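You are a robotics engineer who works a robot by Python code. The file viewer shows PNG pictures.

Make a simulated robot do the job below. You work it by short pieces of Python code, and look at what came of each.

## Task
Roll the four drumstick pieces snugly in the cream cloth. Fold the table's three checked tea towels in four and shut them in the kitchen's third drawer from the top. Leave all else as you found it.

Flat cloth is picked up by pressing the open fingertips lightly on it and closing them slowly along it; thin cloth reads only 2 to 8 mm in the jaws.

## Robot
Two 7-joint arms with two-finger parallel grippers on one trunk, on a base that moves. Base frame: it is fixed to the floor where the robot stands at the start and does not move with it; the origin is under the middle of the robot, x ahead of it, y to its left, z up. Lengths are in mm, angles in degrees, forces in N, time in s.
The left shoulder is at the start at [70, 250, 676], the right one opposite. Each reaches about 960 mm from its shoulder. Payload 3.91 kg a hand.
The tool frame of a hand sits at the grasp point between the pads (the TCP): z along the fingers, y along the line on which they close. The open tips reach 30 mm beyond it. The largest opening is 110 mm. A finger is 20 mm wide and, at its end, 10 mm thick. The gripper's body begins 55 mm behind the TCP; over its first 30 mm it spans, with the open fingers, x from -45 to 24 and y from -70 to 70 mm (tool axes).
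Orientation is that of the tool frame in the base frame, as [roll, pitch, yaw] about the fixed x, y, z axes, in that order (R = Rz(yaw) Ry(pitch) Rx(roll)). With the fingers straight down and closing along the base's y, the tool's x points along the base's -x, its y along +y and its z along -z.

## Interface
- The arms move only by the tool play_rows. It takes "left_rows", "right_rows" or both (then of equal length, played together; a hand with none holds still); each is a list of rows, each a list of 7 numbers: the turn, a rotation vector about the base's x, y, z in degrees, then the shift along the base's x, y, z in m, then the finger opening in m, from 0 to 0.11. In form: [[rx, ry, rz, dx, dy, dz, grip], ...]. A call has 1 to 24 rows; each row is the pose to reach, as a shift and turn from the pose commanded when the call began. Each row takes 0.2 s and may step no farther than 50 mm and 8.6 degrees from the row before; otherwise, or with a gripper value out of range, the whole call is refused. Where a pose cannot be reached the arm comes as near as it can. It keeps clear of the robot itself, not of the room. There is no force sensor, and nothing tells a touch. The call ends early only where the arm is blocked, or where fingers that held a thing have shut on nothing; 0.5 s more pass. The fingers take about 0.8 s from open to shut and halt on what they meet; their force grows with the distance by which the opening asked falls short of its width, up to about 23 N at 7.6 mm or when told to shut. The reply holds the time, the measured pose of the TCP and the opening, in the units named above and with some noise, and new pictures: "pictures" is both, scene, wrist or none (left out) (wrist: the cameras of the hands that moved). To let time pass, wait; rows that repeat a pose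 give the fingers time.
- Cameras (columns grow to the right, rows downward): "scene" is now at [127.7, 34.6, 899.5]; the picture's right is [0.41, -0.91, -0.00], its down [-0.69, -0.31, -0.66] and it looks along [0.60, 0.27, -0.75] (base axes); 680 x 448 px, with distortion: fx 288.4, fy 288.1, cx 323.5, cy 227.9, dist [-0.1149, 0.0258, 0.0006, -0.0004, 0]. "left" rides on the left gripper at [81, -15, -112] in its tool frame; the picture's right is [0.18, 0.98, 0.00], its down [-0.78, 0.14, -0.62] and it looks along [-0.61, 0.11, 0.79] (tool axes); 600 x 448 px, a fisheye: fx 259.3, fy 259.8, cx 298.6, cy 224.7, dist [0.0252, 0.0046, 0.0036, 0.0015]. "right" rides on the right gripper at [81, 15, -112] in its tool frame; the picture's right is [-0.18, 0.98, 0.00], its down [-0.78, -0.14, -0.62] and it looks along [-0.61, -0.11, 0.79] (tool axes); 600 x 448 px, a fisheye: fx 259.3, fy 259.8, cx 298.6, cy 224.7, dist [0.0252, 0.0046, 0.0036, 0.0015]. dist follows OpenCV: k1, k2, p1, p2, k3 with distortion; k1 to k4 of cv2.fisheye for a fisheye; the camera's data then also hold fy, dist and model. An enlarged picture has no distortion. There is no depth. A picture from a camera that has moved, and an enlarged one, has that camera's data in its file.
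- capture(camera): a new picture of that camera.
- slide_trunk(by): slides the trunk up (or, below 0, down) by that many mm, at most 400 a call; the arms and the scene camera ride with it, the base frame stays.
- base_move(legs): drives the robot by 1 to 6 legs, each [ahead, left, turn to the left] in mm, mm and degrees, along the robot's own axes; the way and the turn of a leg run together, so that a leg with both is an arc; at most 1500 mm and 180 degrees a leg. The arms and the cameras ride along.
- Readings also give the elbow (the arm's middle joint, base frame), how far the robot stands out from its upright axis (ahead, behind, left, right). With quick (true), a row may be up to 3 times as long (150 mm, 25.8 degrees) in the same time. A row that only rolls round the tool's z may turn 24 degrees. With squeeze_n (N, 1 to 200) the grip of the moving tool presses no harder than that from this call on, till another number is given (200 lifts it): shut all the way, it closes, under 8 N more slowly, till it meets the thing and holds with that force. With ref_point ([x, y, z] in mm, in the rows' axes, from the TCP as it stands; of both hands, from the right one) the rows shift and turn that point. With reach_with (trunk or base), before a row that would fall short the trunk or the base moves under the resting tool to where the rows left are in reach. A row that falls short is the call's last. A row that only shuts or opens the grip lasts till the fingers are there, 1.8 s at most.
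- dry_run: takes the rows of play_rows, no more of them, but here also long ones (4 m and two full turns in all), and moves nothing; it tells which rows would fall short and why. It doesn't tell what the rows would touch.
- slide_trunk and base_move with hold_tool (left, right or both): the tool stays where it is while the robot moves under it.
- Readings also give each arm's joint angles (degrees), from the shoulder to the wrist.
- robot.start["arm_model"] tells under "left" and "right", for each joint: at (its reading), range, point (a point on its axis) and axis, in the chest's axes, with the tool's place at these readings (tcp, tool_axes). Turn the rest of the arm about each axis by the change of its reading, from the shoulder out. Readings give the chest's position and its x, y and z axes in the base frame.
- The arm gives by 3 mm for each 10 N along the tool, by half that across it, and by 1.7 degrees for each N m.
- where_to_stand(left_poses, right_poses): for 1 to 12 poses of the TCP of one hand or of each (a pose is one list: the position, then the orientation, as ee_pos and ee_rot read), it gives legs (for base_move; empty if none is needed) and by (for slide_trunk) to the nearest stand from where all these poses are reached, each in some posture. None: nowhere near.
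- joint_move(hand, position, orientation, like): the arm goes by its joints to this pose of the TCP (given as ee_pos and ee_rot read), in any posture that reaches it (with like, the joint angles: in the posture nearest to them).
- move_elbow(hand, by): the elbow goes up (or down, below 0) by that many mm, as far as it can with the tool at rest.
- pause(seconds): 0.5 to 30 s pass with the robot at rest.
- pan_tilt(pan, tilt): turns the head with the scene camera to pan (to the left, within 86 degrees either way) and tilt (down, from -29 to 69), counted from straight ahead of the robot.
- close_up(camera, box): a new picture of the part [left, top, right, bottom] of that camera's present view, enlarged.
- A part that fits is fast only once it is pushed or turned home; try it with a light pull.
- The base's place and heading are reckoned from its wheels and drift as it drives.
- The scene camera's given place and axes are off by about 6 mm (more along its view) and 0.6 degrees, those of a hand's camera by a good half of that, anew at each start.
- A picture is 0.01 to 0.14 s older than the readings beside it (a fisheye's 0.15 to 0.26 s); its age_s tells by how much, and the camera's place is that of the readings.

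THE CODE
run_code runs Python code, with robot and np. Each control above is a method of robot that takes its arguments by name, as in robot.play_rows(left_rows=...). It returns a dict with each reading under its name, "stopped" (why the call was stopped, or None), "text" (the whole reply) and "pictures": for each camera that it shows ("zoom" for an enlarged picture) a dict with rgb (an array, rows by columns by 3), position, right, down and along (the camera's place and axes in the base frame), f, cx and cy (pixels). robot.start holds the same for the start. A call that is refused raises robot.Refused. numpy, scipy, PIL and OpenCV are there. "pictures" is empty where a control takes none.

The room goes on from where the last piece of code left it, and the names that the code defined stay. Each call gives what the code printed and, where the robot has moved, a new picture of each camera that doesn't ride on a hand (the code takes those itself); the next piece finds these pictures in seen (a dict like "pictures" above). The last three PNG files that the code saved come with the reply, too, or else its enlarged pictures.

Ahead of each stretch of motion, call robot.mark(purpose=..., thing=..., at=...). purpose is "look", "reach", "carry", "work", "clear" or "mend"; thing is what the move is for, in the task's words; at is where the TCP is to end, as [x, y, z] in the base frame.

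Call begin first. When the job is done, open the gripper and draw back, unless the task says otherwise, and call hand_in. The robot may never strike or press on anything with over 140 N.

Request:
begin()

```text
The code runs in /workdir/runs/start0.
clock: 0.0
left_ee_pos: [319.4, 276.7, 606.7]
left_ee_rot: [-179.5, -0.4, 179.9]
left_opening: 110.0
left_joint angles: [-5.9, 128.3, 22.8, 143.9, -54.6, 67.8, -123.5]
left_elbow: [114.1, 559.0, 925.8]
right_ee_pos: [422.5, 10.7, 600.5]
right_ee_rot: [179.7, -0.3, 179.9]
right_opening: 110.0
right_joint angles: [98.0, 18.1, -79.5, 114.4, -77.5, 98.2, -82.0]
right_elbow: [451.9, -355.9, 733.1]
trunk travel left (down, up): [-111.0, 829.0]
robot x, y, heading: [-5.1, -1.0, 0.2]
stands out: [520.0, 290.0, 640.0, 420.0]
chest position: [2.1, 0.7, 675.1]
chest axes: [[1.0, 0.0, -0.0029], [0.0, 1.0, -0.0011], [0.0029, 0.0011, 1.0]]
head pan, tilt: [24.1, 48.5]
at 0 s; pictures: scene
```

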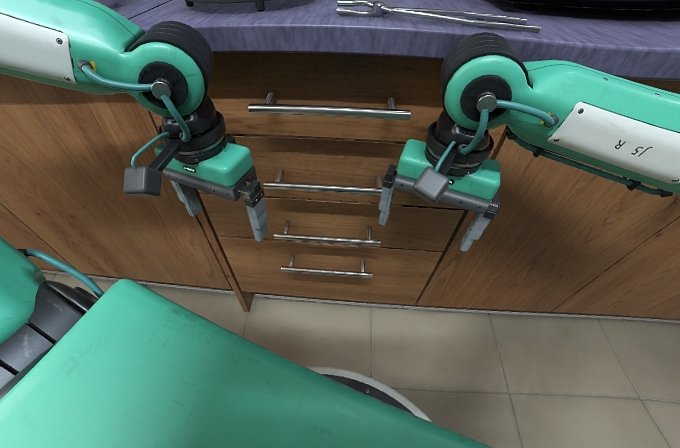

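```python
import json
for k,v in robot.start.items():
    if k=='pictures':
        for c,p in v.items():
            print(c,{kk:(vv if kk!='rgb' else vv.shape) for kk,vv in p.items()})
    else: print(k,v)
print([m for m in dir(robot) if not m.startswith('_')])
from PIL import Image
for c in ['left','right']:
    r=robot.capture(camera=c)
    Image.fromarray(r['pictures'][c]['rgb']).save(f'{c}.png')
```

```text
stopped None
text clock: 0.0
left_ee_pos: [319.4, 276.7, 606.7]
left_ee_rot: [-179.5, -0.4, 179.9]
left_opening: 110.0
left_joint angles: [-5.9, 128.3, 22.8, 143.9, -54.6, 67.8, -123.5]
left_elbow: [114.1, 559.0, 925.8]
right_ee_pos: [422.5, 10.7, 600.5]
right_ee_rot: [179.7, -0.3, 179.9]
right_opening: 110.0
right_joint angles: [98.0, 18.1, -79.5, 114.4, -77.5, 98.2, -82.0]
right_elbow: [451.9, -355.9, 733.1]
trunk travel left (down, up): [-111.0, 829.0]
robot x, y, heading: [-5.1, -1.0, 0.2]
stands out: [520.0, 290.0, 640.0, 420.0]
chest position: [2.1, 0.7, 675.1]
chest axes: [[1.0, 0.0, -0.0029], [0.0, 1.0, -0.0011], [0.0029, 0.0011, 1.0]]
head pan, tilt: [24.1, 48.5]
clock 0.0
left_ee_pos [319.4, 276.7, 606.7]
left_ee_rot [-179.5, -0.4, 179.9]
left_opening 110.0
left_joint angles [-5.9, 128.3, 22.8, 143.9, -54.6, 67.8, -123.5]
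left_elbow [114.1, 559.0, 925.8]
right_ee_pos [422.5, 10.7, 600.5]
right_ee_rot [179.7, -0.3, 179.9]
right_opening 110.0
right_joint angles [98.0, 18.1, -79.5, 114.4, -77.5, 98.2, -82.0]
right_elbow [451.9, -355.9, 733.1]
trunk travel left (down, up) [-111.0, 829.0]
robot x, y, heading [-5.1, -1.0, 0.2]
stands out [520.0, 290.0, 640.0, 420.0]
chest position [2.1, 0.7, 675.1]
chest axes [[1.0, 0.0, -0.0029], [0.0, 1.0, -0.0011], [0.0029, 0.0011, 1.0]]
head pan, tilt [24.1, 48.5]
scene {'position': array([127.7,  34.6, 899.5]), 'right': array([ 4.088e-01, -9.126e-01, -2.000e-04]), 'down': array([-0.6856, -0.307 , -0.66  ]), 'along': array([ 0.6023,  0.27  , -0.7512]), 'f': 288.4, 'cx': 323.5, 'cy': 227.9, 'fy': 288.1, 'dist': array([-0.1149,  0.0258,  0.0006, -0.0004,  0.    ]), 'model': 'radial', 'age_s': 0.055, 'rgb': (448, 680, 3)}
right {'position': array([341.8,  24.7, 713.7]), 'right': array([0.1806, 0.9836, 0.0047]), 'down': array([ 0.7788, -0.1459,  0.6101]), 'along': array([ 0.6008, -0.1065, -0.7923]), 'f': 259.3, 'cx': 298.6, 'cy': 224.7, 'fy': 259.8, 'dist': array([0.0252, 0.0046, 0.0036, 0.0015]), 'model': 'fisheye', 'age_s': 0.241, 'rgb': (448, 600, 3)}
left {'position': array([238. , 263.6, 719.7]), 'right': array([-0.1754,  0.9845, -0.0067]), 'down': array([0.7802, 0.1432, 0.6088]), 'along': array([ 0.6003,  0.1016, -0.7933]), 'f': 259.3, 'cx': 298.6, 'cy': 224.7, 'fy': 259.8, 'dist': array([0.0252, 0.0046, 0.0036, 0.0015]), 'model': 'fisheye', 'age_s': 0.195, 'rgb': (448, 600, 3)}
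arm_model {'left': {'at': [-5.87, 128.26, 22.82, 143.87, -54.57, 67.77, -123.5], 'range': [[-66.0, 170.0], [-23.0, 147.0], [-147.0, 147.0], [2.0, 144.0], [-164.0, 164.0], [-115.0, 115.0], [-172.0, 172.0]], 'point': [[68.0, 173.7, 0.7], [68.0, 249.3, 0.8], [75.4, 343.4, 74.8], [111.6, 558.3, 251.8], [187.9, 471.9, 218.2], [315.9, 276.8, 124.2], [315.9, 276.4, 69.2]], 'axis': [[0.0, -1.0, -0.0011], [0.9951, 0.0001, -0.0994], [-0.0615, -0.7846, -0.617], [0.3141, 0.5715, -0.7581], [-0.5089, 0.7754, 0.3737], [0.8351, 0.55, -0.004], [0.0006, 0.0063, 1.0]], 'slides': [False, False, False, False, False, False, False], 'tcp': [315.8, 275.6, -65.8], 'tool_axes': [[-1.0, 0.0022, 0.0006], [0.0022, 1.0, -0.0063], [-0.0006, -0.0063, -1.0]]}, 'right': {'at': [98.0, 18.14, -79.5, 114.41, -77.49, 98.15, -81.98], 'range': [[-66.0, 170.0], [-23.0, 147.0], [-147.0, 147.0], [2.0, 144.0], [-164.0, 164.0], [-115.0, 115.0], [-172.0, 172.0]], 'point': [[68.0, -175.1, 0.3], [68.0, -250.7, 0.3], [180.9, -288.1, 16.4], [449.8, -356.6, 58.7], [453.1, -238.6, 80.6], [418.8, 7.8, 118.2], [418.8, 8.2, 63.2]], 'axis': [[0.0, -1.0, -0.0011], [0.1421, 0.001, -0.9898], [0.9406, -0.3115, 0.1347], [-0.1959, -0.1742, 0.965], [-0.1365, 0.9794, 0.1491], [-0.9905, -0.1378, -0.0016], [0.0006, 0.0075, -1.0]], 'slides': [False, False, False, False, False, False, False], 'tcp': [418.9, 9.2, -71.8], 'tool_axes': [[-1.0, 0.0018, -0.0005], [0.0018, 1.0, 0.0075], [0.0006, 0.0075, -1.0]]}}
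['Refused', 'start']
at 0 s; pictures: left.png, right.png
```

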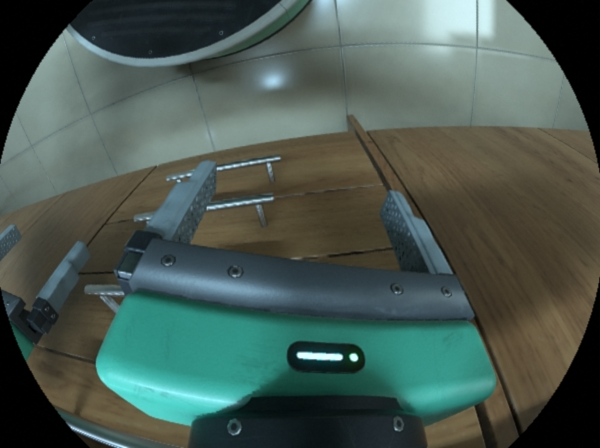

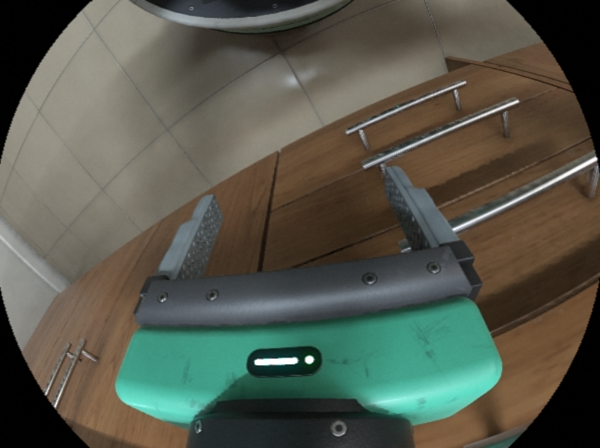

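```python
import pickle, cv2
def save(p,name,scale=1):
    im=Image.fromarray(p['rgb'])
    if scale!=1: im=im.resize((int(im.width*scale),int(im.height*scale)),Image.LANCZOS)
    im.save(name)
P={}
P['s0']=robot.start['pictures']['scene']
robot.mark(purpose='look',thing='the table with the tea towels',at=[422,10,600])
r=robot.pan_tilt(pan=80,tilt=10); P['a']=r['pictures']['scene']; save(P['a'],'a.png',1.5)
r=robot.pan_tilt(pan=-80,tilt=10); P['b']=r['pictures']['scene']; save(P['b'],'b.png',1.5)
print(r['text'])
```

```text
clock: 4.5
left_ee_pos: [319.1, 276.9, 606.7]
left_ee_rot: [-179.5, -0.4, 179.9]
left_opening: 110.0
left_joint angles: [-5.8, 128.2, 22.8, 143.9, -54.5, 67.8, -123.6]
left_elbow: [114.0, 560.0, 925.9]
right_ee_pos: [422.2, 10.9, 600.7]
right_ee_rot: [179.7, -0.4, 179.9]
right_opening: 110.0
right_joint angles: [98.0, 18.1, -79.5, 114.4, -77.4, 98.2, -81.9]
right_elbow: [451.9, -354.9, 733.1]
trunk travel left (down, up): [-111.0, 829.0]
robot x, y, heading: [-5.1, -1.0, 0.2]
stands out: [520.0, 290.0, 640.0, 420.0]
chest position: [2.1, 0.7, 675.1]
chest axes: [[1.0, 0.0, -0.0029], [0.0, 1.0, -0.001], [0.0029, 0.001, 1.0]]
head pan, tilt: [-80.0, 10.0]
at 5 s; pictures: scene, a.png, b.png
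```

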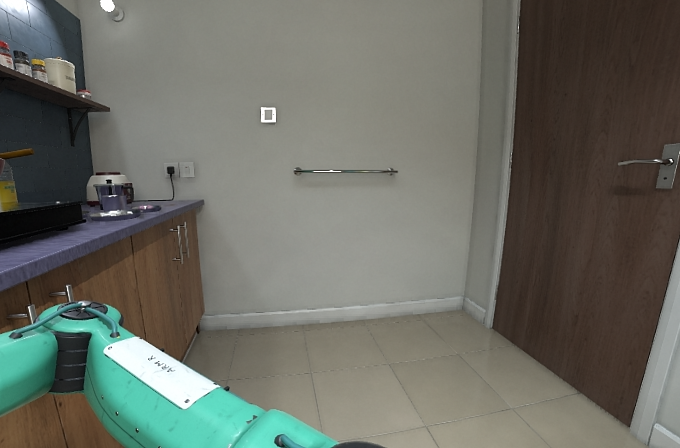

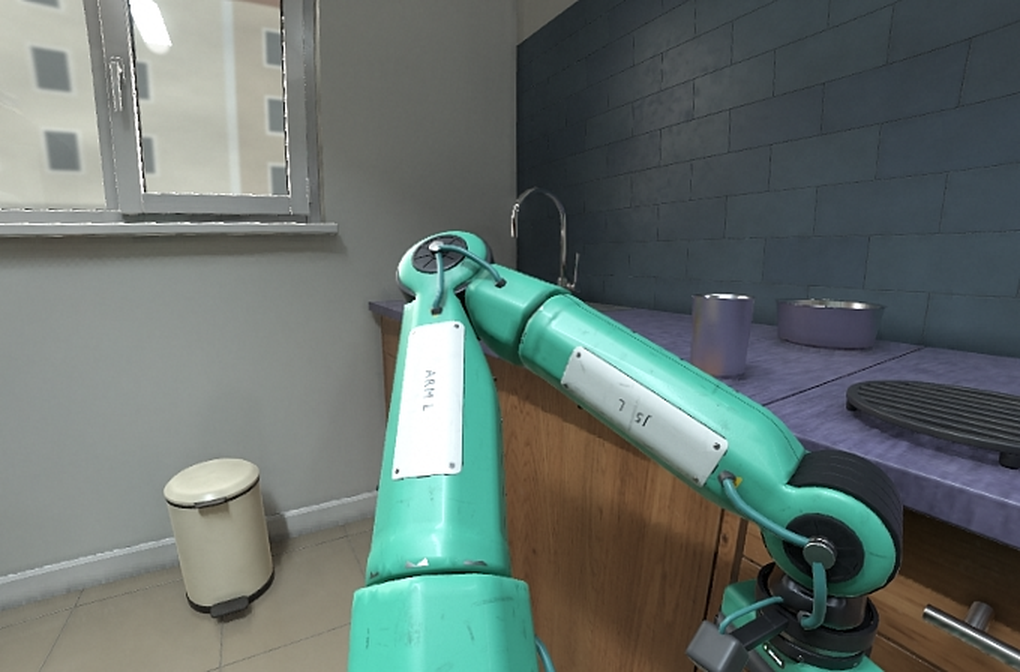

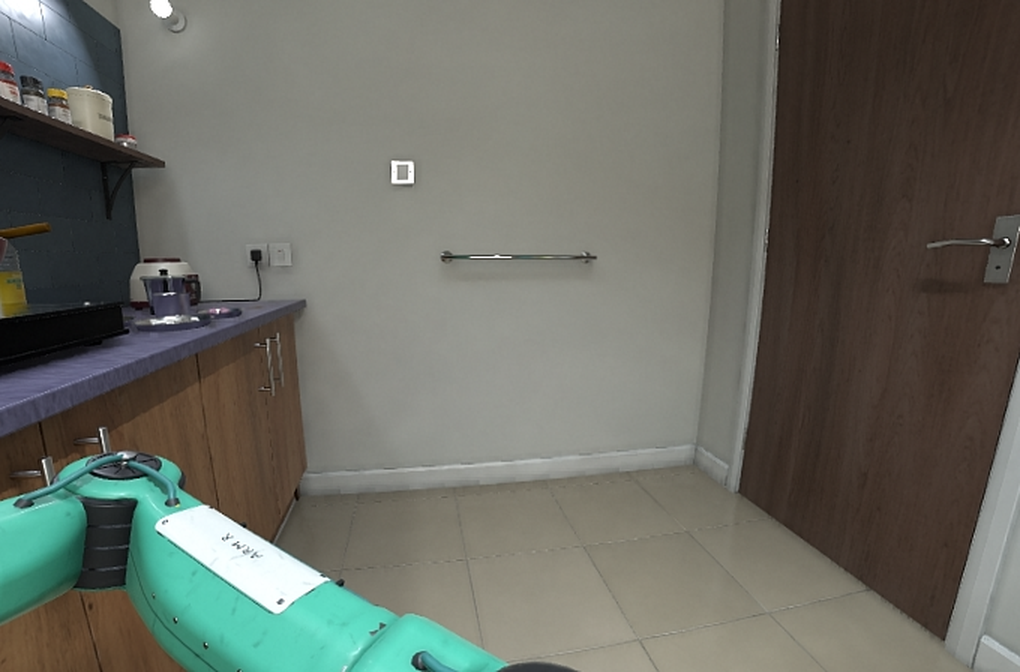

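```python
from scipy.spatial.transform import Rotation as Rot
def Kd(p):
    K=np.array([[p['f'],0,p['cx']],[0,p.get('fy',p['f']),p['cy']],[0,0,1.]]); return K,np.array(p.get('dist',np.zeros(5)),float)
def Rc(p): return np.stack([p['right'],p['down'],p['along']],1).astype(float)
def ray(p,uv):
    uv=np.array(uv,float).reshape(-1,1,2); K,d=Kd(p)
    m=p.get('model',None)
    if m=='fisheye': n=cv2.fisheye.undistortPoints(uv,K,d)
    elif m is not None and d.any(): n=cv2.undistortPointsIter(uv,K,d,None,None,(3,100,1e-9))
    else: n=(uv-[K[0,2],K[1,2]])/[K[0,0],K[1,1]]
    n=n.reshape(-1,2); v=np.c_[n,np.ones(len(n))]@Rc(p).T
    return v/np.linalg.norm(v,axis=1,keepdims=True)
def proj(p,X):
    X=np.array(X,float).reshape(-1,3); c=(X-p['position'])@Rc(p); K,d=Kd(p)
    m=p.get('model',None)
    if m=='fisheye':
        r=np.hypot(c[:,0],c[:,1]); th=np.arctan2(r,c[:,2]); t=th*(1+d[0]*th**2+d[1]*th**4+d[2]*th**6+d[3]*th**8)
        n=c[:,:2]*(t/np.maximum(r,1e-9))[:,None]
        return n*[K[0,0],K[1,1]]+[K[0,2],K[1,2]]
    if m is None: d=np.zeros(5)
    return cv2.projectPoints(c.reshape(-1,1,3),np.zeros(3),np.zeros(3),K,d)[0].reshape(-1,2)
def onz(p,uv,z):
    v=ray(p,uv); o=np.array(p['position'],float); t=(z-o[2])/v[:,2]; return o+v*t[:,None]
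def onplane(p,uv,p0,n):
    v=ray(p,uv); o=np.array(p['position'],float); t=((np.array(p0)-o)@n)/(v@n); return o+v*t[:,None]
def tri(obs):
    A=np.zeros((3,3)); b=np.zeros(3); L=[]
    for p,uv in obs:
        v=ray(p,uv)[0]; o=np.array(p['position'],float); M=np.eye(3)-np.outer(v,v); A+=M; b+=M@o; L.append((M,o))
    X=np.linalg.solve(A,b); return X,[round(float(np.linalg.norm(M@(X-o))),1) for M,o in L]
np.set_printoptions(precision=1,suppress=True,linewidth=160)
P['l0']=robot.start['pictures']['left'];P['r0']=robot.start['pictures']['right']
def crop(p,box,name,s=4):
    im=Image.fromarray(p['rgb']).crop(box); im=im.resize((im.width*s,im.height*s),Image.BICUBIC); im.save(name)
crop(P['s0'],(200,60,480,320),'a.png',4)
crop(P['r0'],(320,40,600,300),'b.png',4)
crop(P['l0'],(60,100,400,330),'c.png',3)
print(onz(P['s0'],[[248,310],[254,293],[420,306],[680,321]],0))
print(onz(P['b'],[[203,330],[463,309],[488,327]],0))
print(onz(P['a'],[[0,425],[245,350],[146,410]],0))
```

```text
[[ 409.2  439.3   -0. ]
 [ 472.6  455.8    0. ]
 [ 659.6  -87.8    0. ]
 [ 967.6 -994.5    0. ]]
[[ 1120.7 -1595.4     0. ]
 [ -630.2 -2211.6    -0. ]
 [ -721.2 -1945.4     0. ]]
[[-1072.5  1183.6     0. ]
 [ -118.   1604.1     0. ]
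 [ -507.9  1194.4     0. ]]
at 5 s; pictures: a.png, b.png, c.png
```

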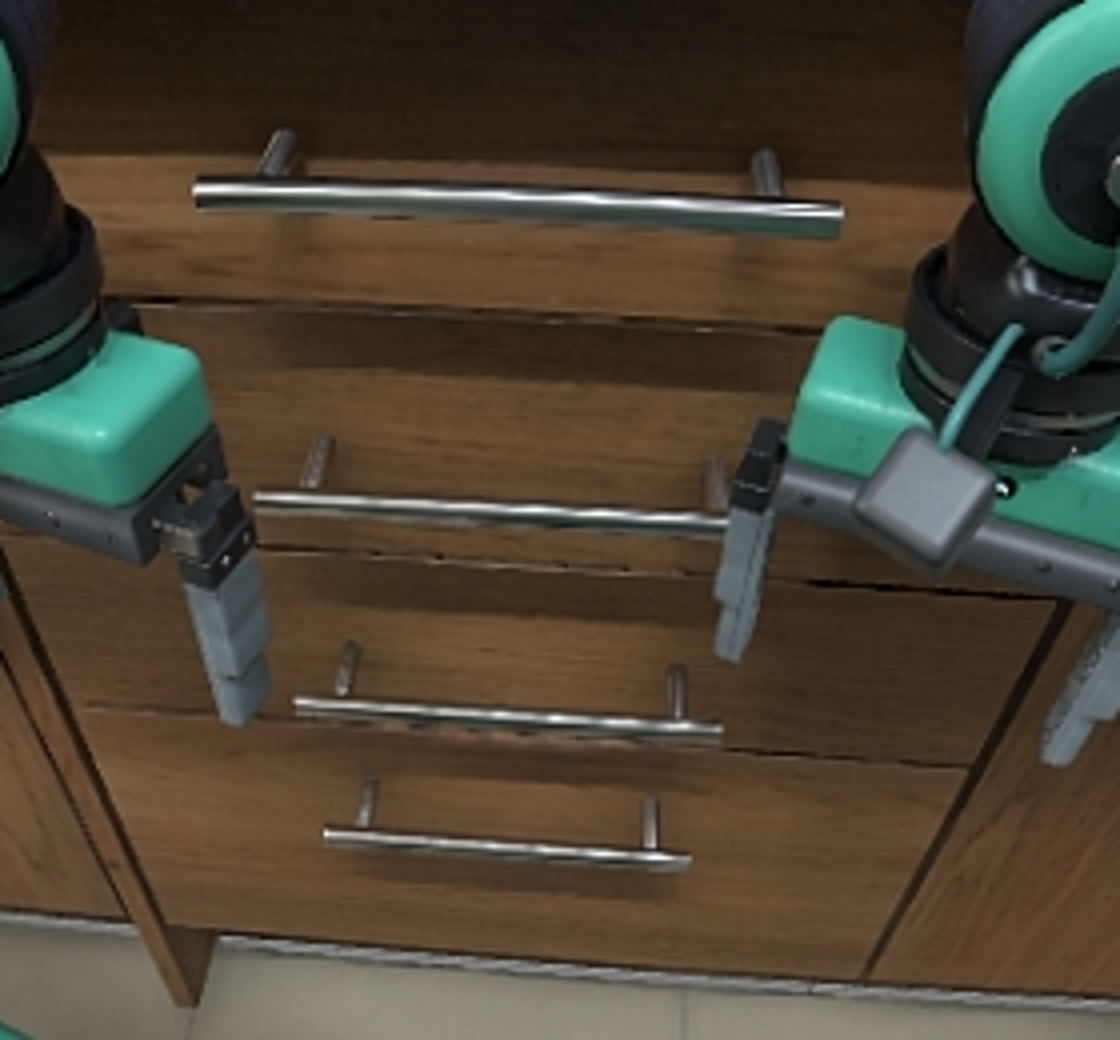

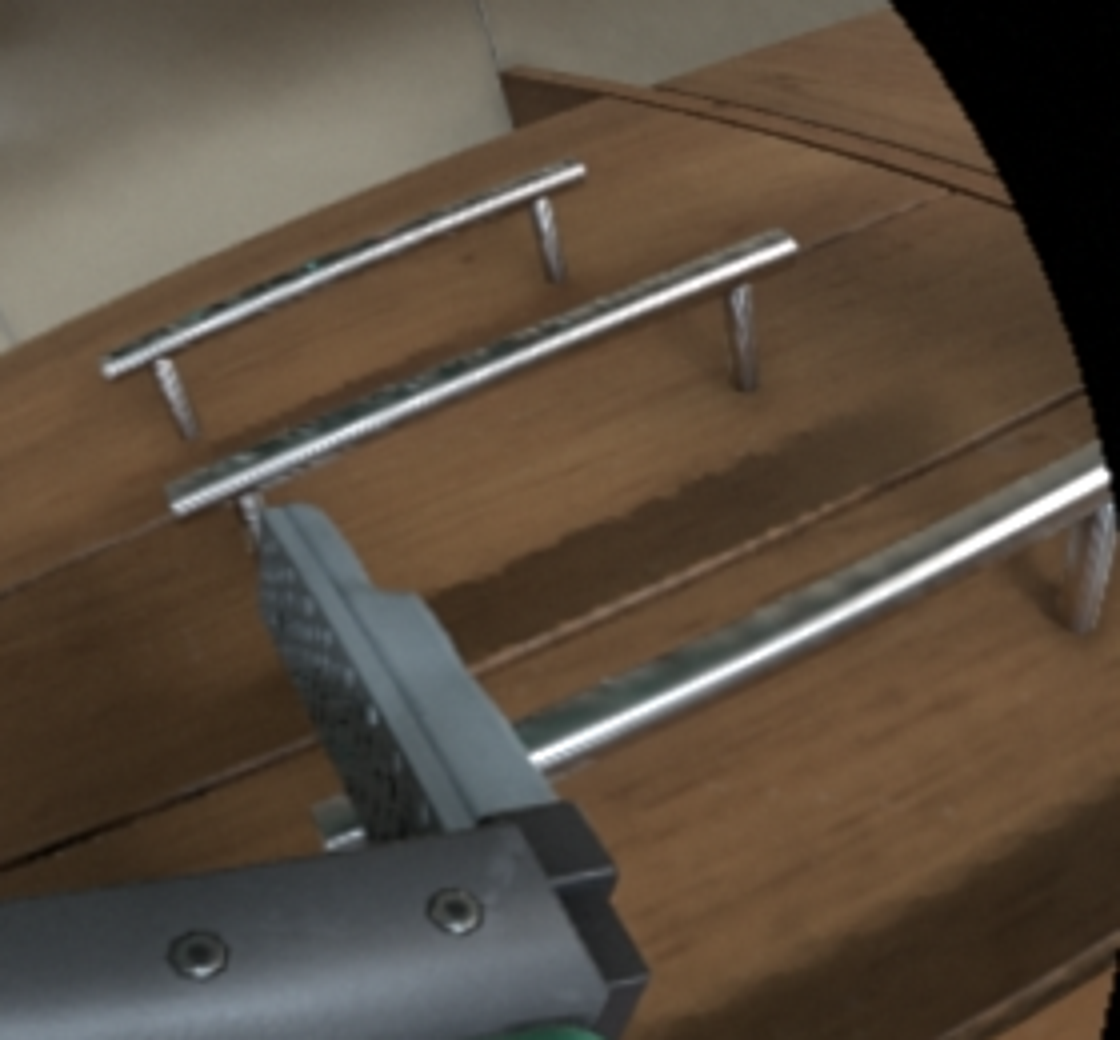

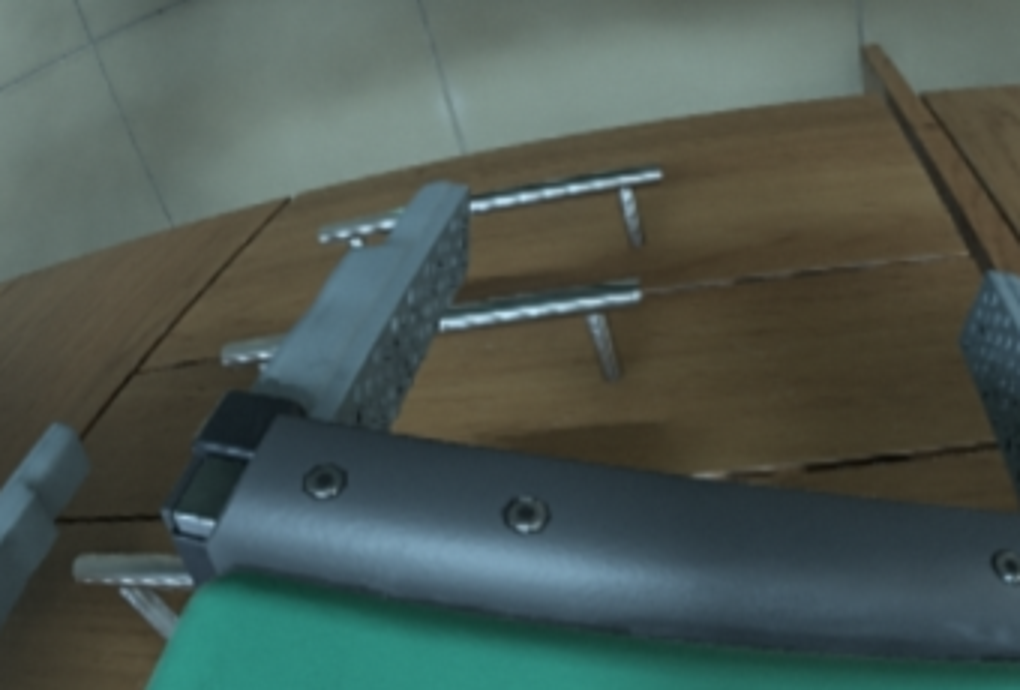

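```python
def c2(uv,o,s): return (o[0]+(uv[0]+.5)/s-.5,o[1]+(uv[1]+.5)/s-.5)
S=lambda *uv:(P['s0'],c2(uv,(200,60),4)); R_=lambda *uv:(P['r0'],c2(uv,(320,40),4)); L_=lambda *uv:(P['l0'],c2(uv,(60,100),3))
for n,o in dict(h3L=[S(294,707),R_(790,240),L_(640,293)],h3R=[S(722,734),R_(172,502),L_(222,353)],h4L=[S(323,836),R_(583,169),L_(661,175)],h4R=[S(691,862),R_(105,368),L_(319,236)],
   post3L=[S(351,648),R_(747,385),L_(611,375)],post4L=[S(369,783),R_(556,278),L_(636,243)], foot=[S(188,1004),R_(510,70),L_(872,46)]).items():
    print(n,*tri(o))
```

```text
h3L [399.3 261.  474.4] [8.8, 2.8, 7.0]
h3R [461.5  72.2 476.2] [11.2, 2.7, 8.9]
h4L [398.7 260.3 364.9] [8.9, 2.9, 7.9]
h4R [460.   73.2 367.5] [11.3, 2.9, 9.2]
post3L [443.4 254.4 472.3] [10.5, 2.8, 8.4]
post4L [441.  253.4 362.1] [10.5, 3.9, 8.6]
foot [382.4 419.8  38.8] [10.8, 5.3, 11.1]
at 5 s; pictures: none, as the robot has not moved
```

```python
r=robot.pan_tilt(pan=-86,tilt=45); P['c']=r['pictures']['scene']; save(P['c'],'a.png',1.5)
r=robot.pan_tilt(pan=86,tilt=40); P['d']=r['pictures']['scene']; save(P['d'],'b.png',1.5)
for k in 'cd': print(P[k]['position'],onz(P[k],[[0,100],[0,224],[0,447],[679,100],[679,224],[679,447]],0))
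```

```text
[ 58.6 -84.3 905. ] [[ 3545.5 -2601.7     0. ]
 [ 1761.5  -899.3     0. ]
 [  933.7   -88.1     0. ]
 [-3506.  -3183.1     0. ]
 [-1727.6 -1154.5     0. ]
 [ -904.8  -218.6     0. ]]
[ 58.9  90.2 912.3] [[-4278.8  4345.2     0. ]
 [-1702.9  1340.4     0. ]
 [ -827.4   295.8     0. ]
 [ 5326.6  3600.      0. ]
 [ 2157.5  1057.7     0. ]
 [ 1042.9   165.8     0. ]]
at 9 s; pictures: scene, a.png, b.png
```

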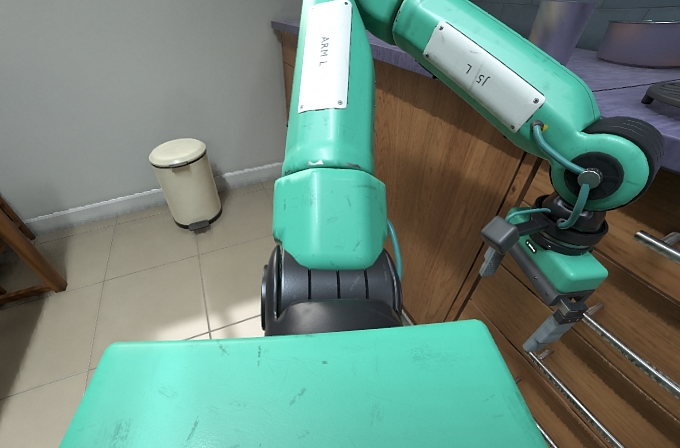

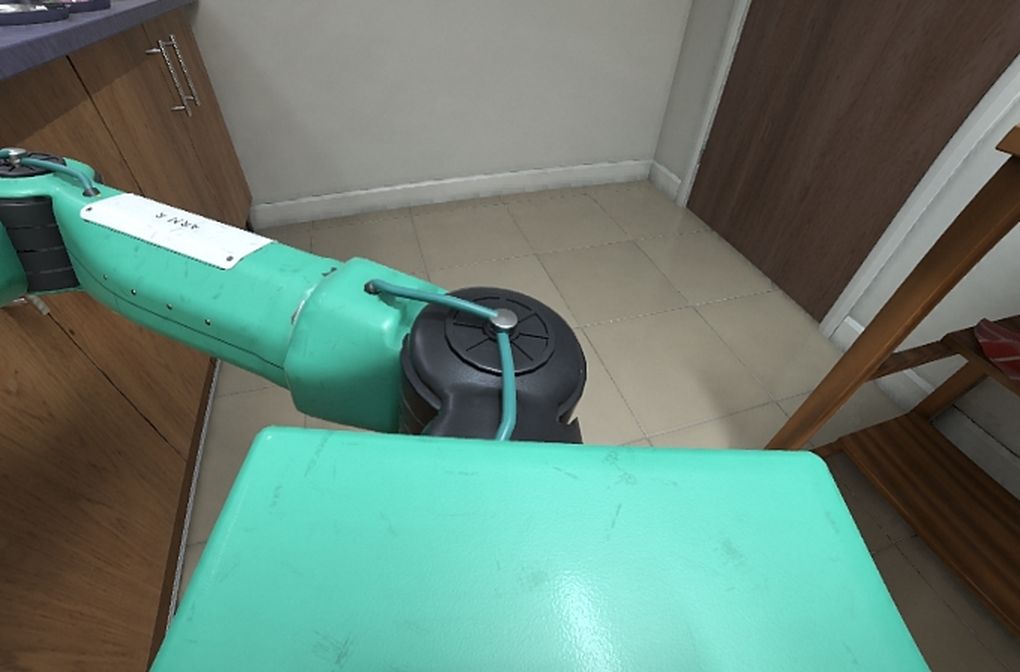

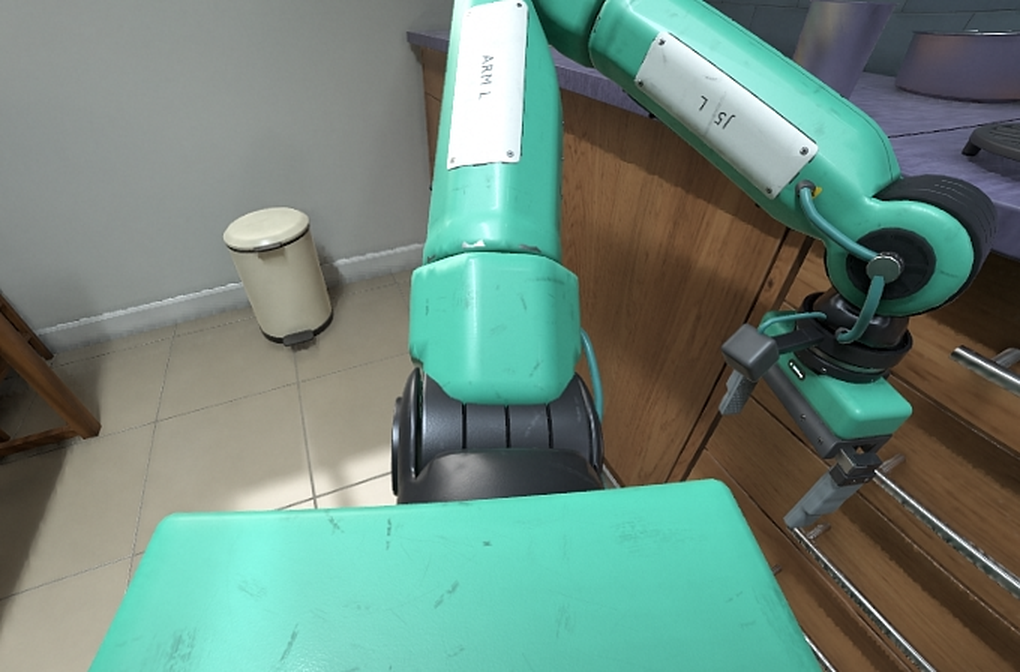

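```python
th=np.radians(19); n_=np.array([np.cos(th),np.sin(th),0]); t_=np.array([-np.sin(th),np.cos(th),0])
def nt(X): X=np.atleast_2d(X); return np.c_[X@n_,X@t_,X[:,2]]
X=onz(P['d'],[[65,290],[33,238]],0); print(X,nt(X))
X=onz(P['c'],[[512,300],[490,320],[470,340]],0); print(X,nt(X))
# table corner for several heights
for z in (700,750,800): X=onz(P['c'],[[665,99]],z); print(X,nt(X))
# leg as vertical line: azimuth
for uv in [(520,297),(600,205),(672,112)]:
    v=ray(P['c'],uv)[0]; print(np.degrees(np.arctan2(v[1],v[0])),v)
crop(P['c'],(480,60,680,420),'a.png',3); crop(P['d'],(0,160,150,400),'b.png',4)
```

```text
[[ -984.9   843.7     0. ]
 [-1395.4  1200.      0. ]] [[-656.5 1118.4    0. ]
 [-928.7 1588.9    0. ]]
[[-608.1 -660.5    0. ]
 [-494.6 -575.5    0. ]
 [-401.7 -499.5   -0. ]] [[-790.1 -426.5    0. ]
 [-655.  -383.1    0. ]
 [-542.5 -341.5   -0. ]]
[[-720.5 -790.5  700. ]] [[-938.6 -512.9  700. ]]
[[-530.5 -618.3  750. ]] [[-702.9 -411.9  750. ]]
[[-340.5 -446.   800. ]] [[-467.1 -310.9  800. ]]
-140.02615486065167 [-0.5 -0.5 -0.7]
-140.1440885561663 [-0.7 -0.6 -0.4]
-139.33418020904278 [-0.7 -0.6 -0.2]
at 9 s; pictures: a.png, b.png
```

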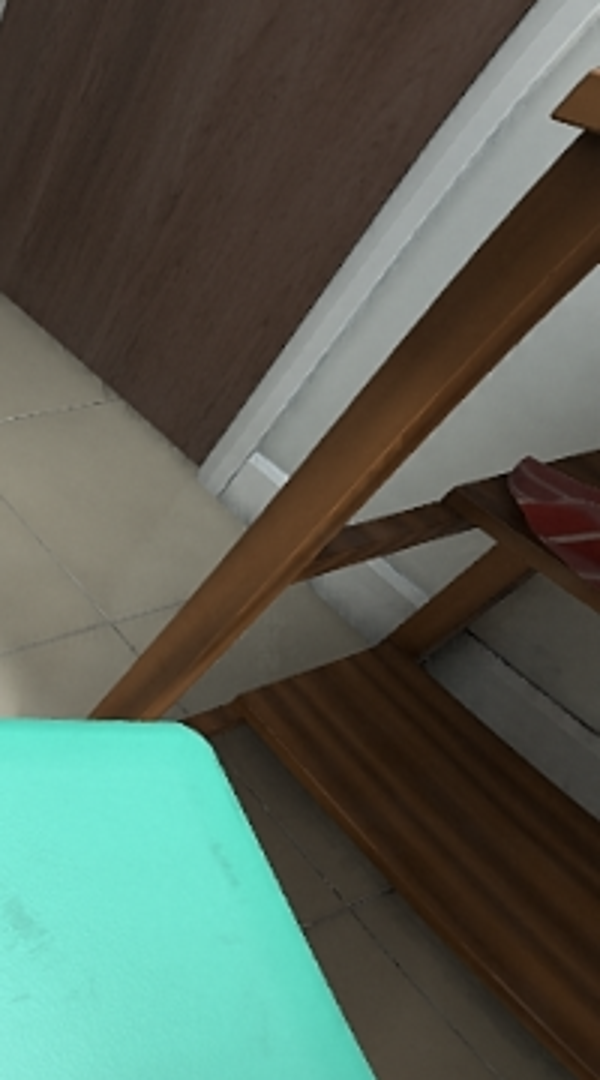

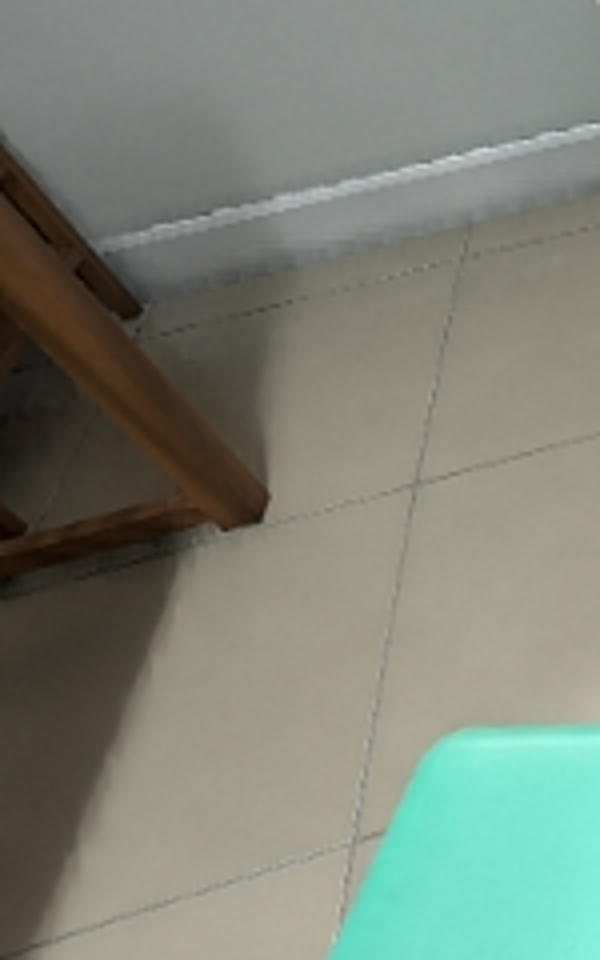

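```python
robot.mark(purpose='reach',thing='the table with the cream cloth',at=[-590,110,1000])
r=robot.base_move(legs=[[-180,250,0]]); print(r['stopped'],r['robot x, y, heading'])
P['e']=r['pictures']['scene']; save(P['e'],'a.png',1.5)
r=robot.slide_trunk(by=400); print(r['text'])
```

```text
None [-185.1, 251.3, 0.1]
clock: 16.5
left_ee_pos: [133.8, 530.4, 1005.9]
left_ee_rot: [-179.4, -0.4, -180.0]
left_opening: 110.0
left_joint angles: [-5.7, 128.2, 22.6, 144.0, -54.5, 67.7, -123.5]
left_elbow: [-72.0, 812.1, 1325.0]
right_ee_pos: [237.2, 263.8, 1000.0]
right_ee_rot: [179.8, -0.4, 180.0]
right_opening: 110.0
right_joint angles: [98.1, 18.1, -79.5, 114.6, -77.4, 98.1, -81.8]
right_elbow: [266.9, -103.0, 1133.1]
trunk travel left (down, up): [-511.0, 429.0]
robot x, y, heading: [-185.2, 251.4, 0.1]
stands out: [520.0, 290.0, 640.0, 420.0]
chest position: [-181.9, 253.3, 1074.8]
chest axes: [[1.0, 0.0017, -0.0029], [-0.0017, 1.0, -0.0011], [0.0029, 0.0011, 1.0]]
head pan, tilt: [86.0, 40.1]
at 17 s; pictures: scene, a.png
```

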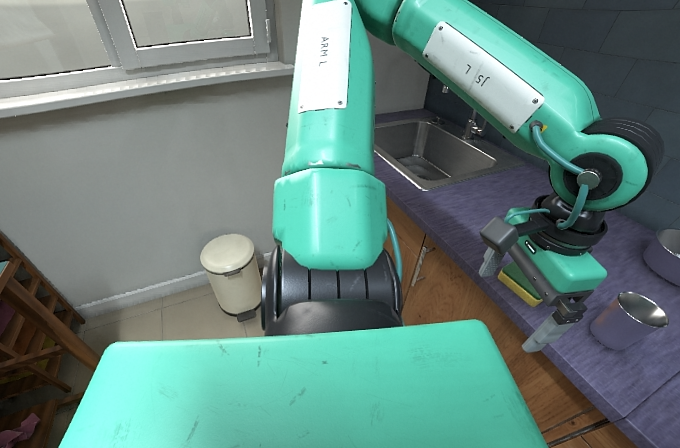

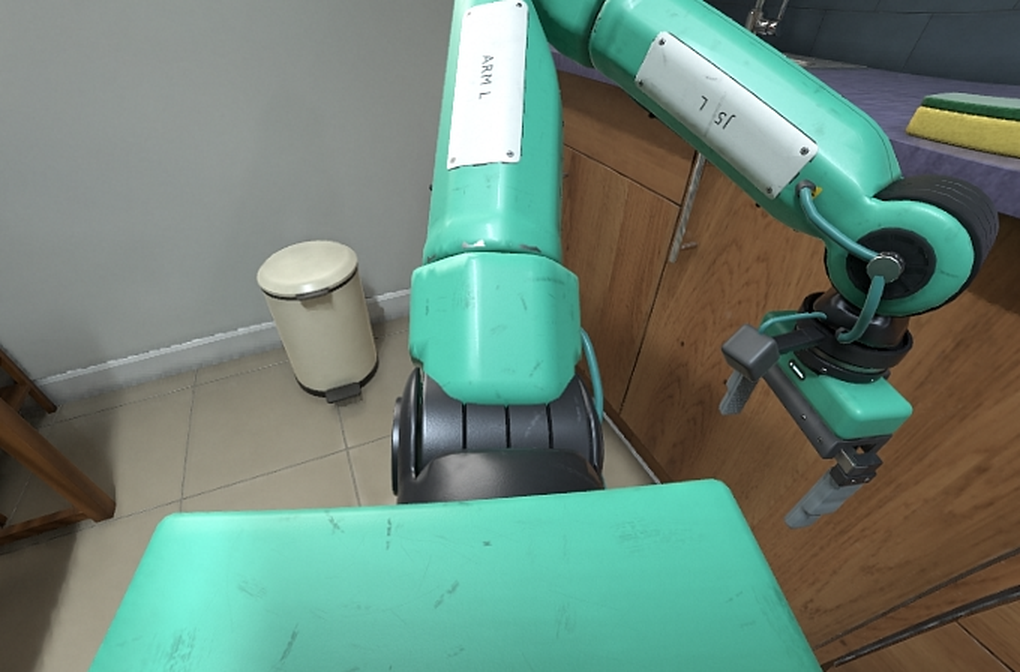

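```python
r=robot.base_move(legs=[[0,0,-161]]); print(r['stopped'],r['robot x, y, heading'])
P['f']=r['pictures']['scene']; save(P['f'],'a.png',1.5)
r=robot.pan_tilt(pan=0,tilt=35); P['g']=r['pictures']['scene']; save(P['g'],'b.png',2); print(r['text'])
```

```text
None [-184.5, 250.3, -161.6]
clock: 25.4
left_ee_pos: [-399.7, -112.6, 1006.5]
left_ee_rot: [-179.5, -0.4, 18.4]
left_opening: 110.0
left_joint angles: [-5.6, 128.2, 22.7, 143.9, -54.4, 67.9, -123.6]
left_elbow: [-113.9, -314.0, 1324.9]
right_ee_pos: [-582.0, 107.5, 1001.0]
right_ee_rot: [179.7, -0.4, 18.5]
right_opening: 110.0
right_joint angles: [98.1, 18.1, -79.5, 114.5, -77.3, 98.2, -81.8]
right_elbow: [-727.1, 446.1, 1133.0]
trunk travel left (down, up): [-510.0, 430.0]
robot x, y, heading: [-184.5, 250.3, -161.5]
stands out: [520.0, 290.0, 640.0, 420.0]
chest position: [-187.7, 250.2, 1074.5]
chest axes: [[-0.948, -0.3184, -0.0029], [0.3184, -0.948, -0.0011], [-0.0024, -0.0019, 1.0]]
head pan, tilt: [-0.1, 34.9]
at 25 s; pictures: scene, a.png, b.png
```

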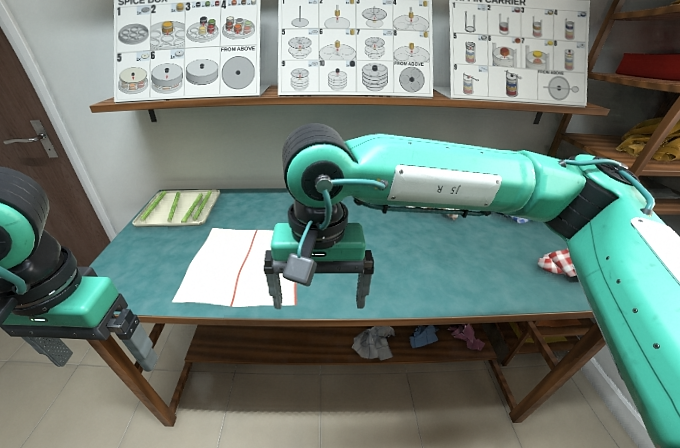

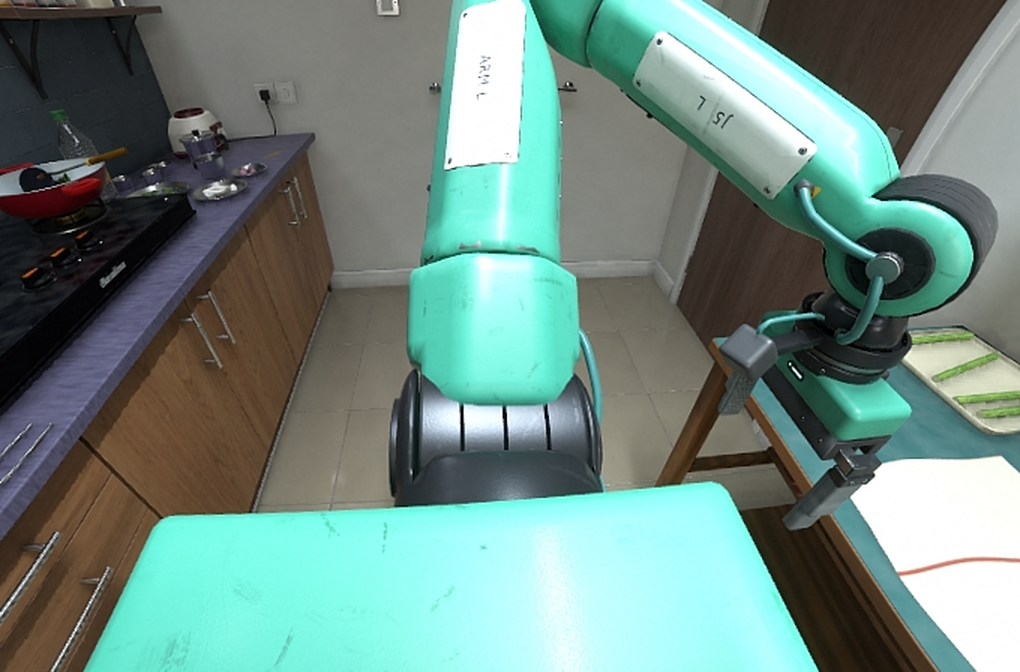

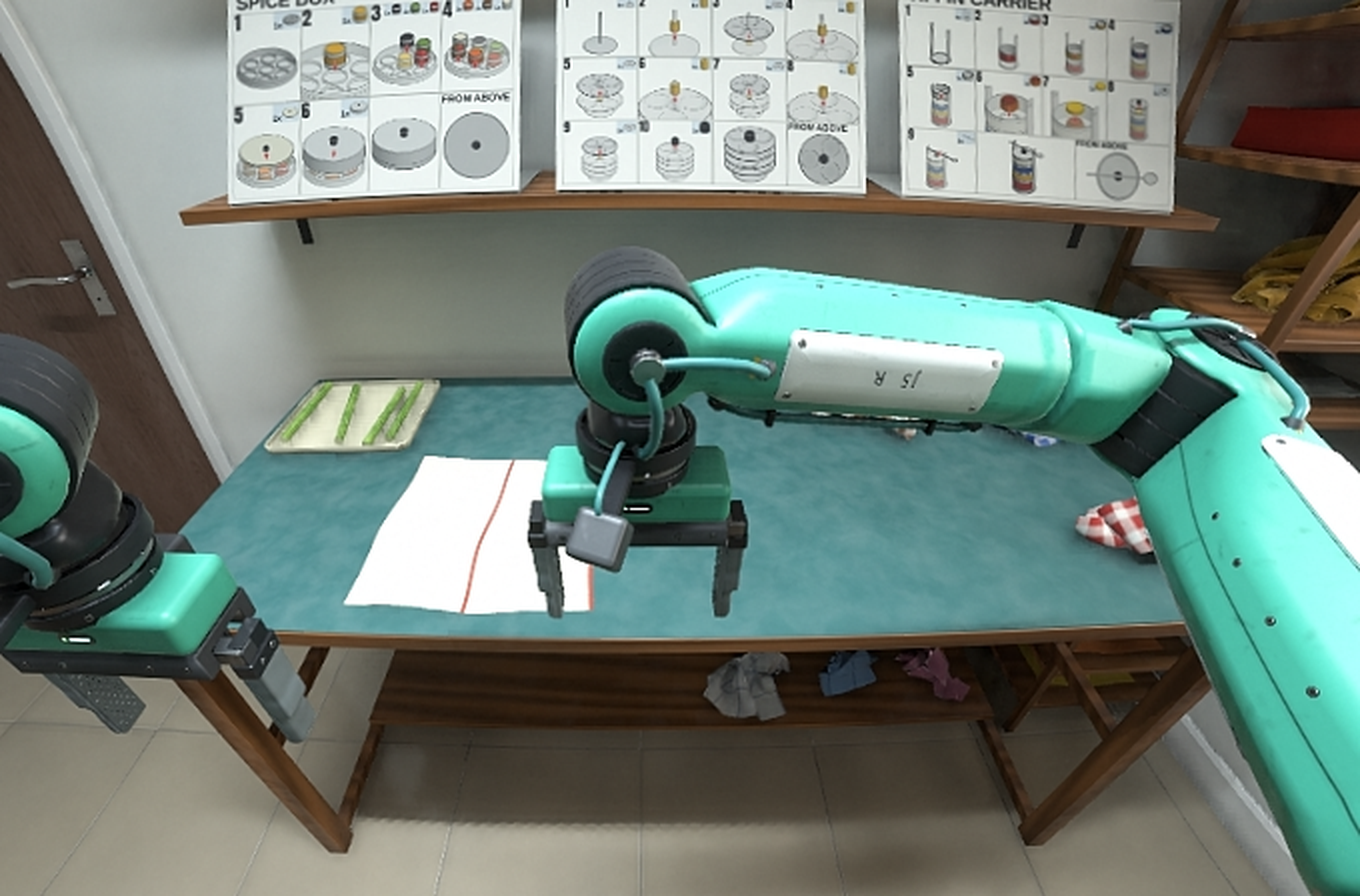

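```python
def cap(c,name=None,s=2):
    r=robot.capture(camera=c); p=r['pictures'][c]
    if name: save(p,name,s)
    return p
def zoom(c,box,name=None):
    r=robot.close_up(camera=c,box=[int(b) for b in box]); p=r['pictures']['zoom']
    if name: save(p,name)
    return p
P['gl']=cap('left','a.png'); P['gr']=cap('right','b.png')
P['gz']=zoom('scene',[110,170,330,320],'c.png')
print({k:(v if k!='rgb' else v.shape) for k,v in P['gz'].items()})
```

```text
{'position': array([-323.7,  204.3, 1319.8]), 'right': array([-0.3,  0.9,  0. ]), 'down': array([ 0.5,  0.2, -0.8]), 'along': array([-0.8, -0.3, -0.6]), 'f': 803.6, 'cx': 650.6, 'cy': 172.9, 'age_s': 0.031, 'rgb': (449, 680, 3)}
at 25 s; pictures: a.png, b.png, c.png
```

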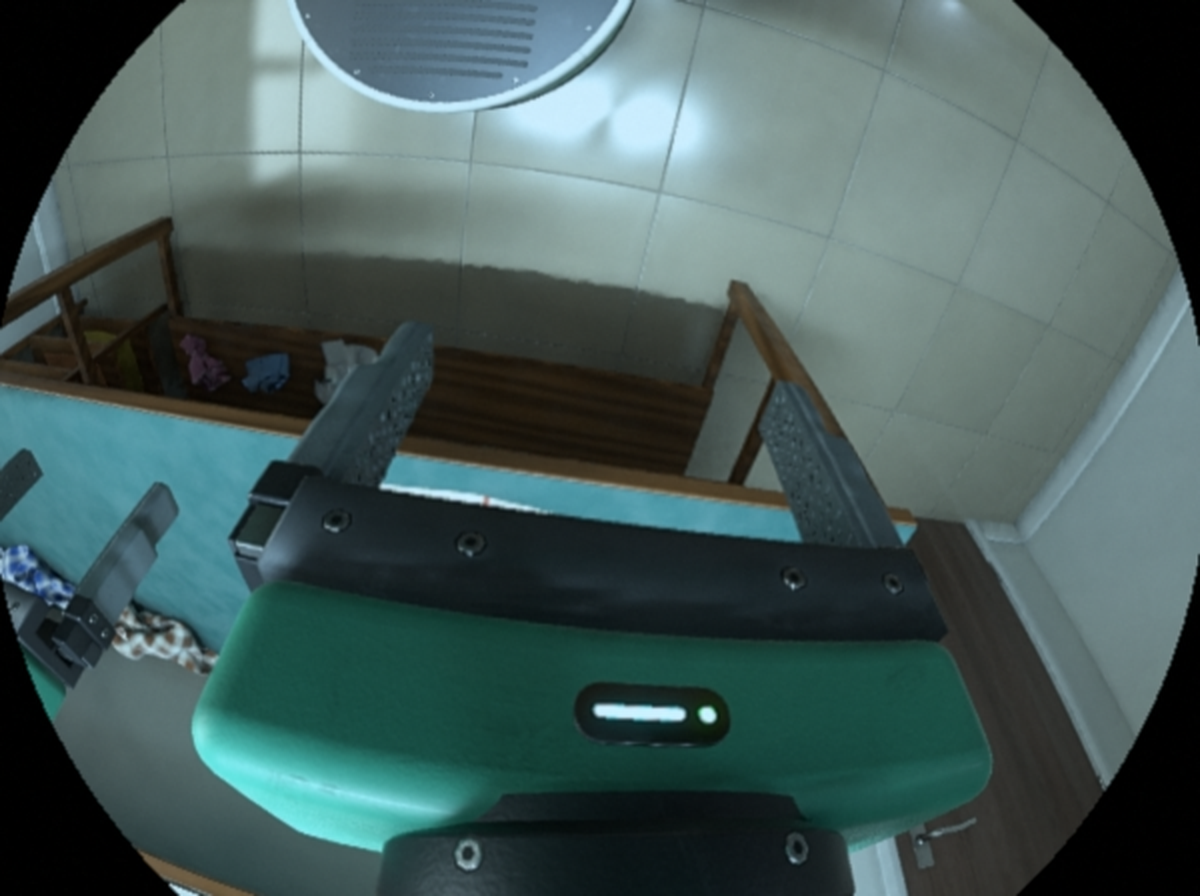

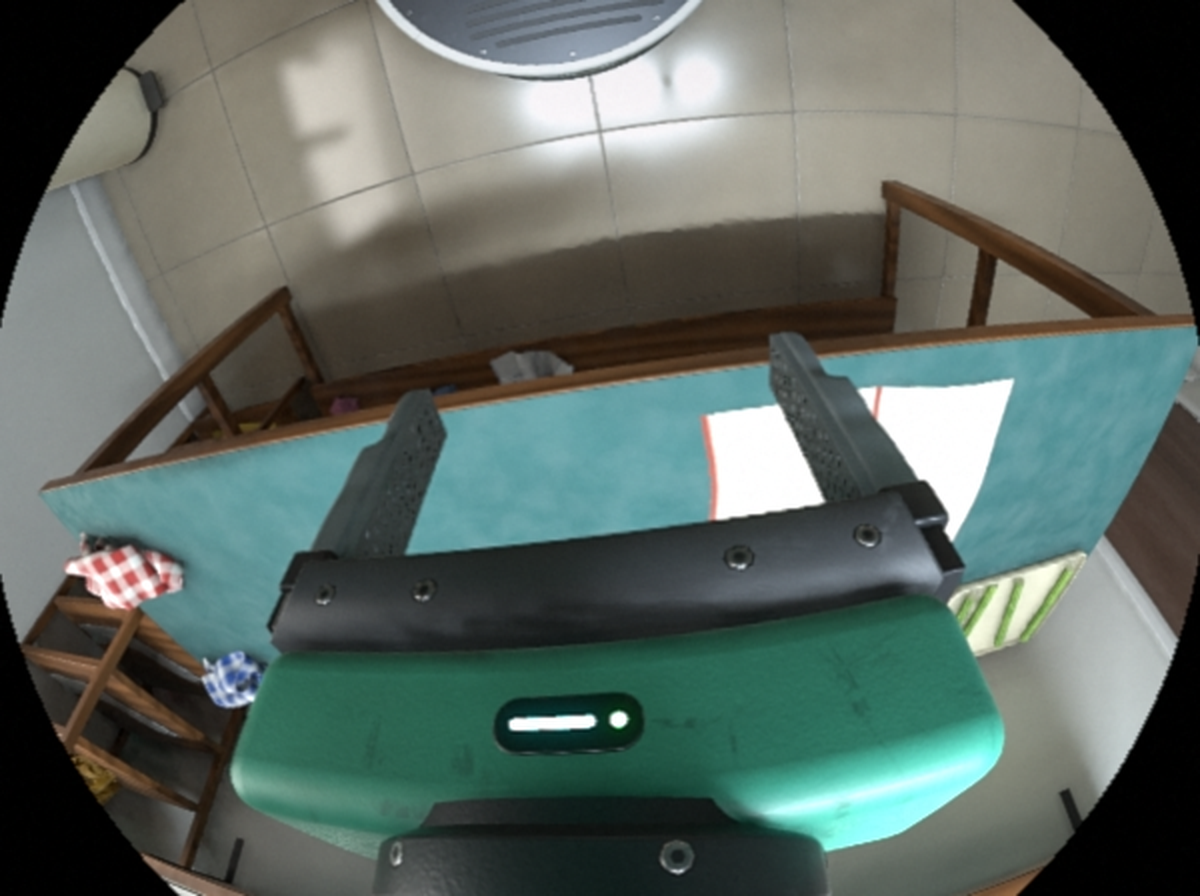

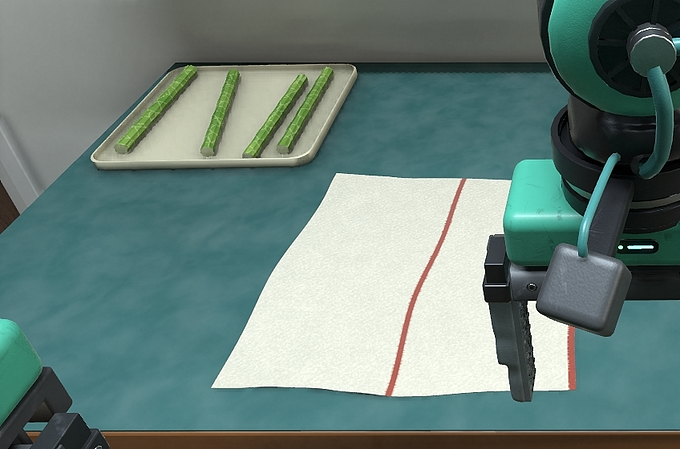

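```python
PHI=np.radians(-161.3)
A_=np.array([np.cos(PHI),np.sin(PHI),0]); B_=np.array([-np.sin(PHI),np.cos(PHI),0]); Z_=np.array([0,0,1.])
RT=np.stack([A_,B_,Z_],1)   # table frame -> base
def T(X): return np.array(X,float)@RT       # base -> table
def Bs(X): return np.array(X,float)@RT.T    # table -> base
h=lambda *uv:c2(uv,(0,0),2)
for n,o in dict(nl=[(P['gz'],(212,387)),(P['gr'],h(1013,379))],nr=[(P['gz'],(577,390)),(P['gr'],h(703,416))],st=[(P['gz'],(389,395)),(P['gr'],h(879,386)),(P['gl'],h(486,497))],
  tray=[(P['gz'],(92,160)),(P['gr'],h(1084,553))],legL=[(P['g'],h(340,851)),(P['gr'],h(886,182)),(P['gl'],h(737,282))],legR=[(P['g'],h(1027,843)),(P['gr'],h(286,288)),(P['gl'],h(169,218))],
  corner=[(P['gl'],h(915,527)),(P['gr'],h(1196,327)),(P['f'],c2((714,341),(0,0),1.5))]).items():
    X,e=tri(o); print(n,T(X),e)
print('robot',T([-184.5,250.3,0]))
```

```text
nl [679.9  61.2 789.3] [6.0, 6.0]
nr [ 563.1 -253.2  934. ] [1.3, 1.3]
st [670.7 -83.5 782.2] [10.7, 3.9, 6.9]
tray [1050.8  383.1  762.9] [7.4, 7.4]
legL [646.8 311.6  61.4] [11.3, 3.6, 11.5]
legR [  638.4 -1060.1    60.4] [21.8, 10.8, 13.3]
corner [663.  403.7 753.9] [8.9, 2.3, 10.6]
robot [  94.5 -296.2    0. ]
at 25 s; pictures: none, as the robot has not moved
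```

```python
from PIL import ImageDraw
def Rrpy(rpy): return Rot.from_euler('xyz',rpy,degrees=True).as_matrix()
st=robot.capture(camera='scene'); print([k for k in st.keys()]); 
ST=r
def fingerpts(st,hand):
    p=np.array(st[hand+'_ee_pos']); R=Rrpy(st[hand+'_ee_rot']); o=st[hand+'_opening']/2
    out=[]
    for s in (1,-1):
        out.append(np.array([[x,s*y,30] for x,y in ((10,o),(10,o+10),(-10,o+10),(-10,o))])@R.T+p)
    return out
def overlay(p,polys,name,s=2,col='red',closed=True):
    im=Image.fromarray(p['rgb']).resize((p['rgb'].shape[1]*s,p['rgb'].shape[0]*s),Image.BICUBIC); d=ImageDraw.Draw(im)
    for poly in polys:
        uv=(proj(p,poly)+.5)*s-.5; pts=[tuple(x) for x in uv]
        if len(pts)==1: d.ellipse([pts[0][0]-3,pts[0][1]-3,pts[0][0]+3,pts[0][1]+3],outline=col)
        else: d.line(pts+([pts[0]] if closed else []),fill=col,width=1)
    im.save(name)
P['z1']=zoom('scene',[255,240,385,325]); overlay(P['z1'],fingerpts(ST,'right'),'a.png')
P['z2']=zoom('scene',[10,290,170,395]); overlay(P['z2'],fingerpts(ST,'left'),'b.png')
overlay(P['gr'],fingerpts(ST,'right'),'c.png')
```

```text
['stopped', 'text', 'taken', 'pictures']
at 25 s; pictures: a.png, b.png, c.png
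```

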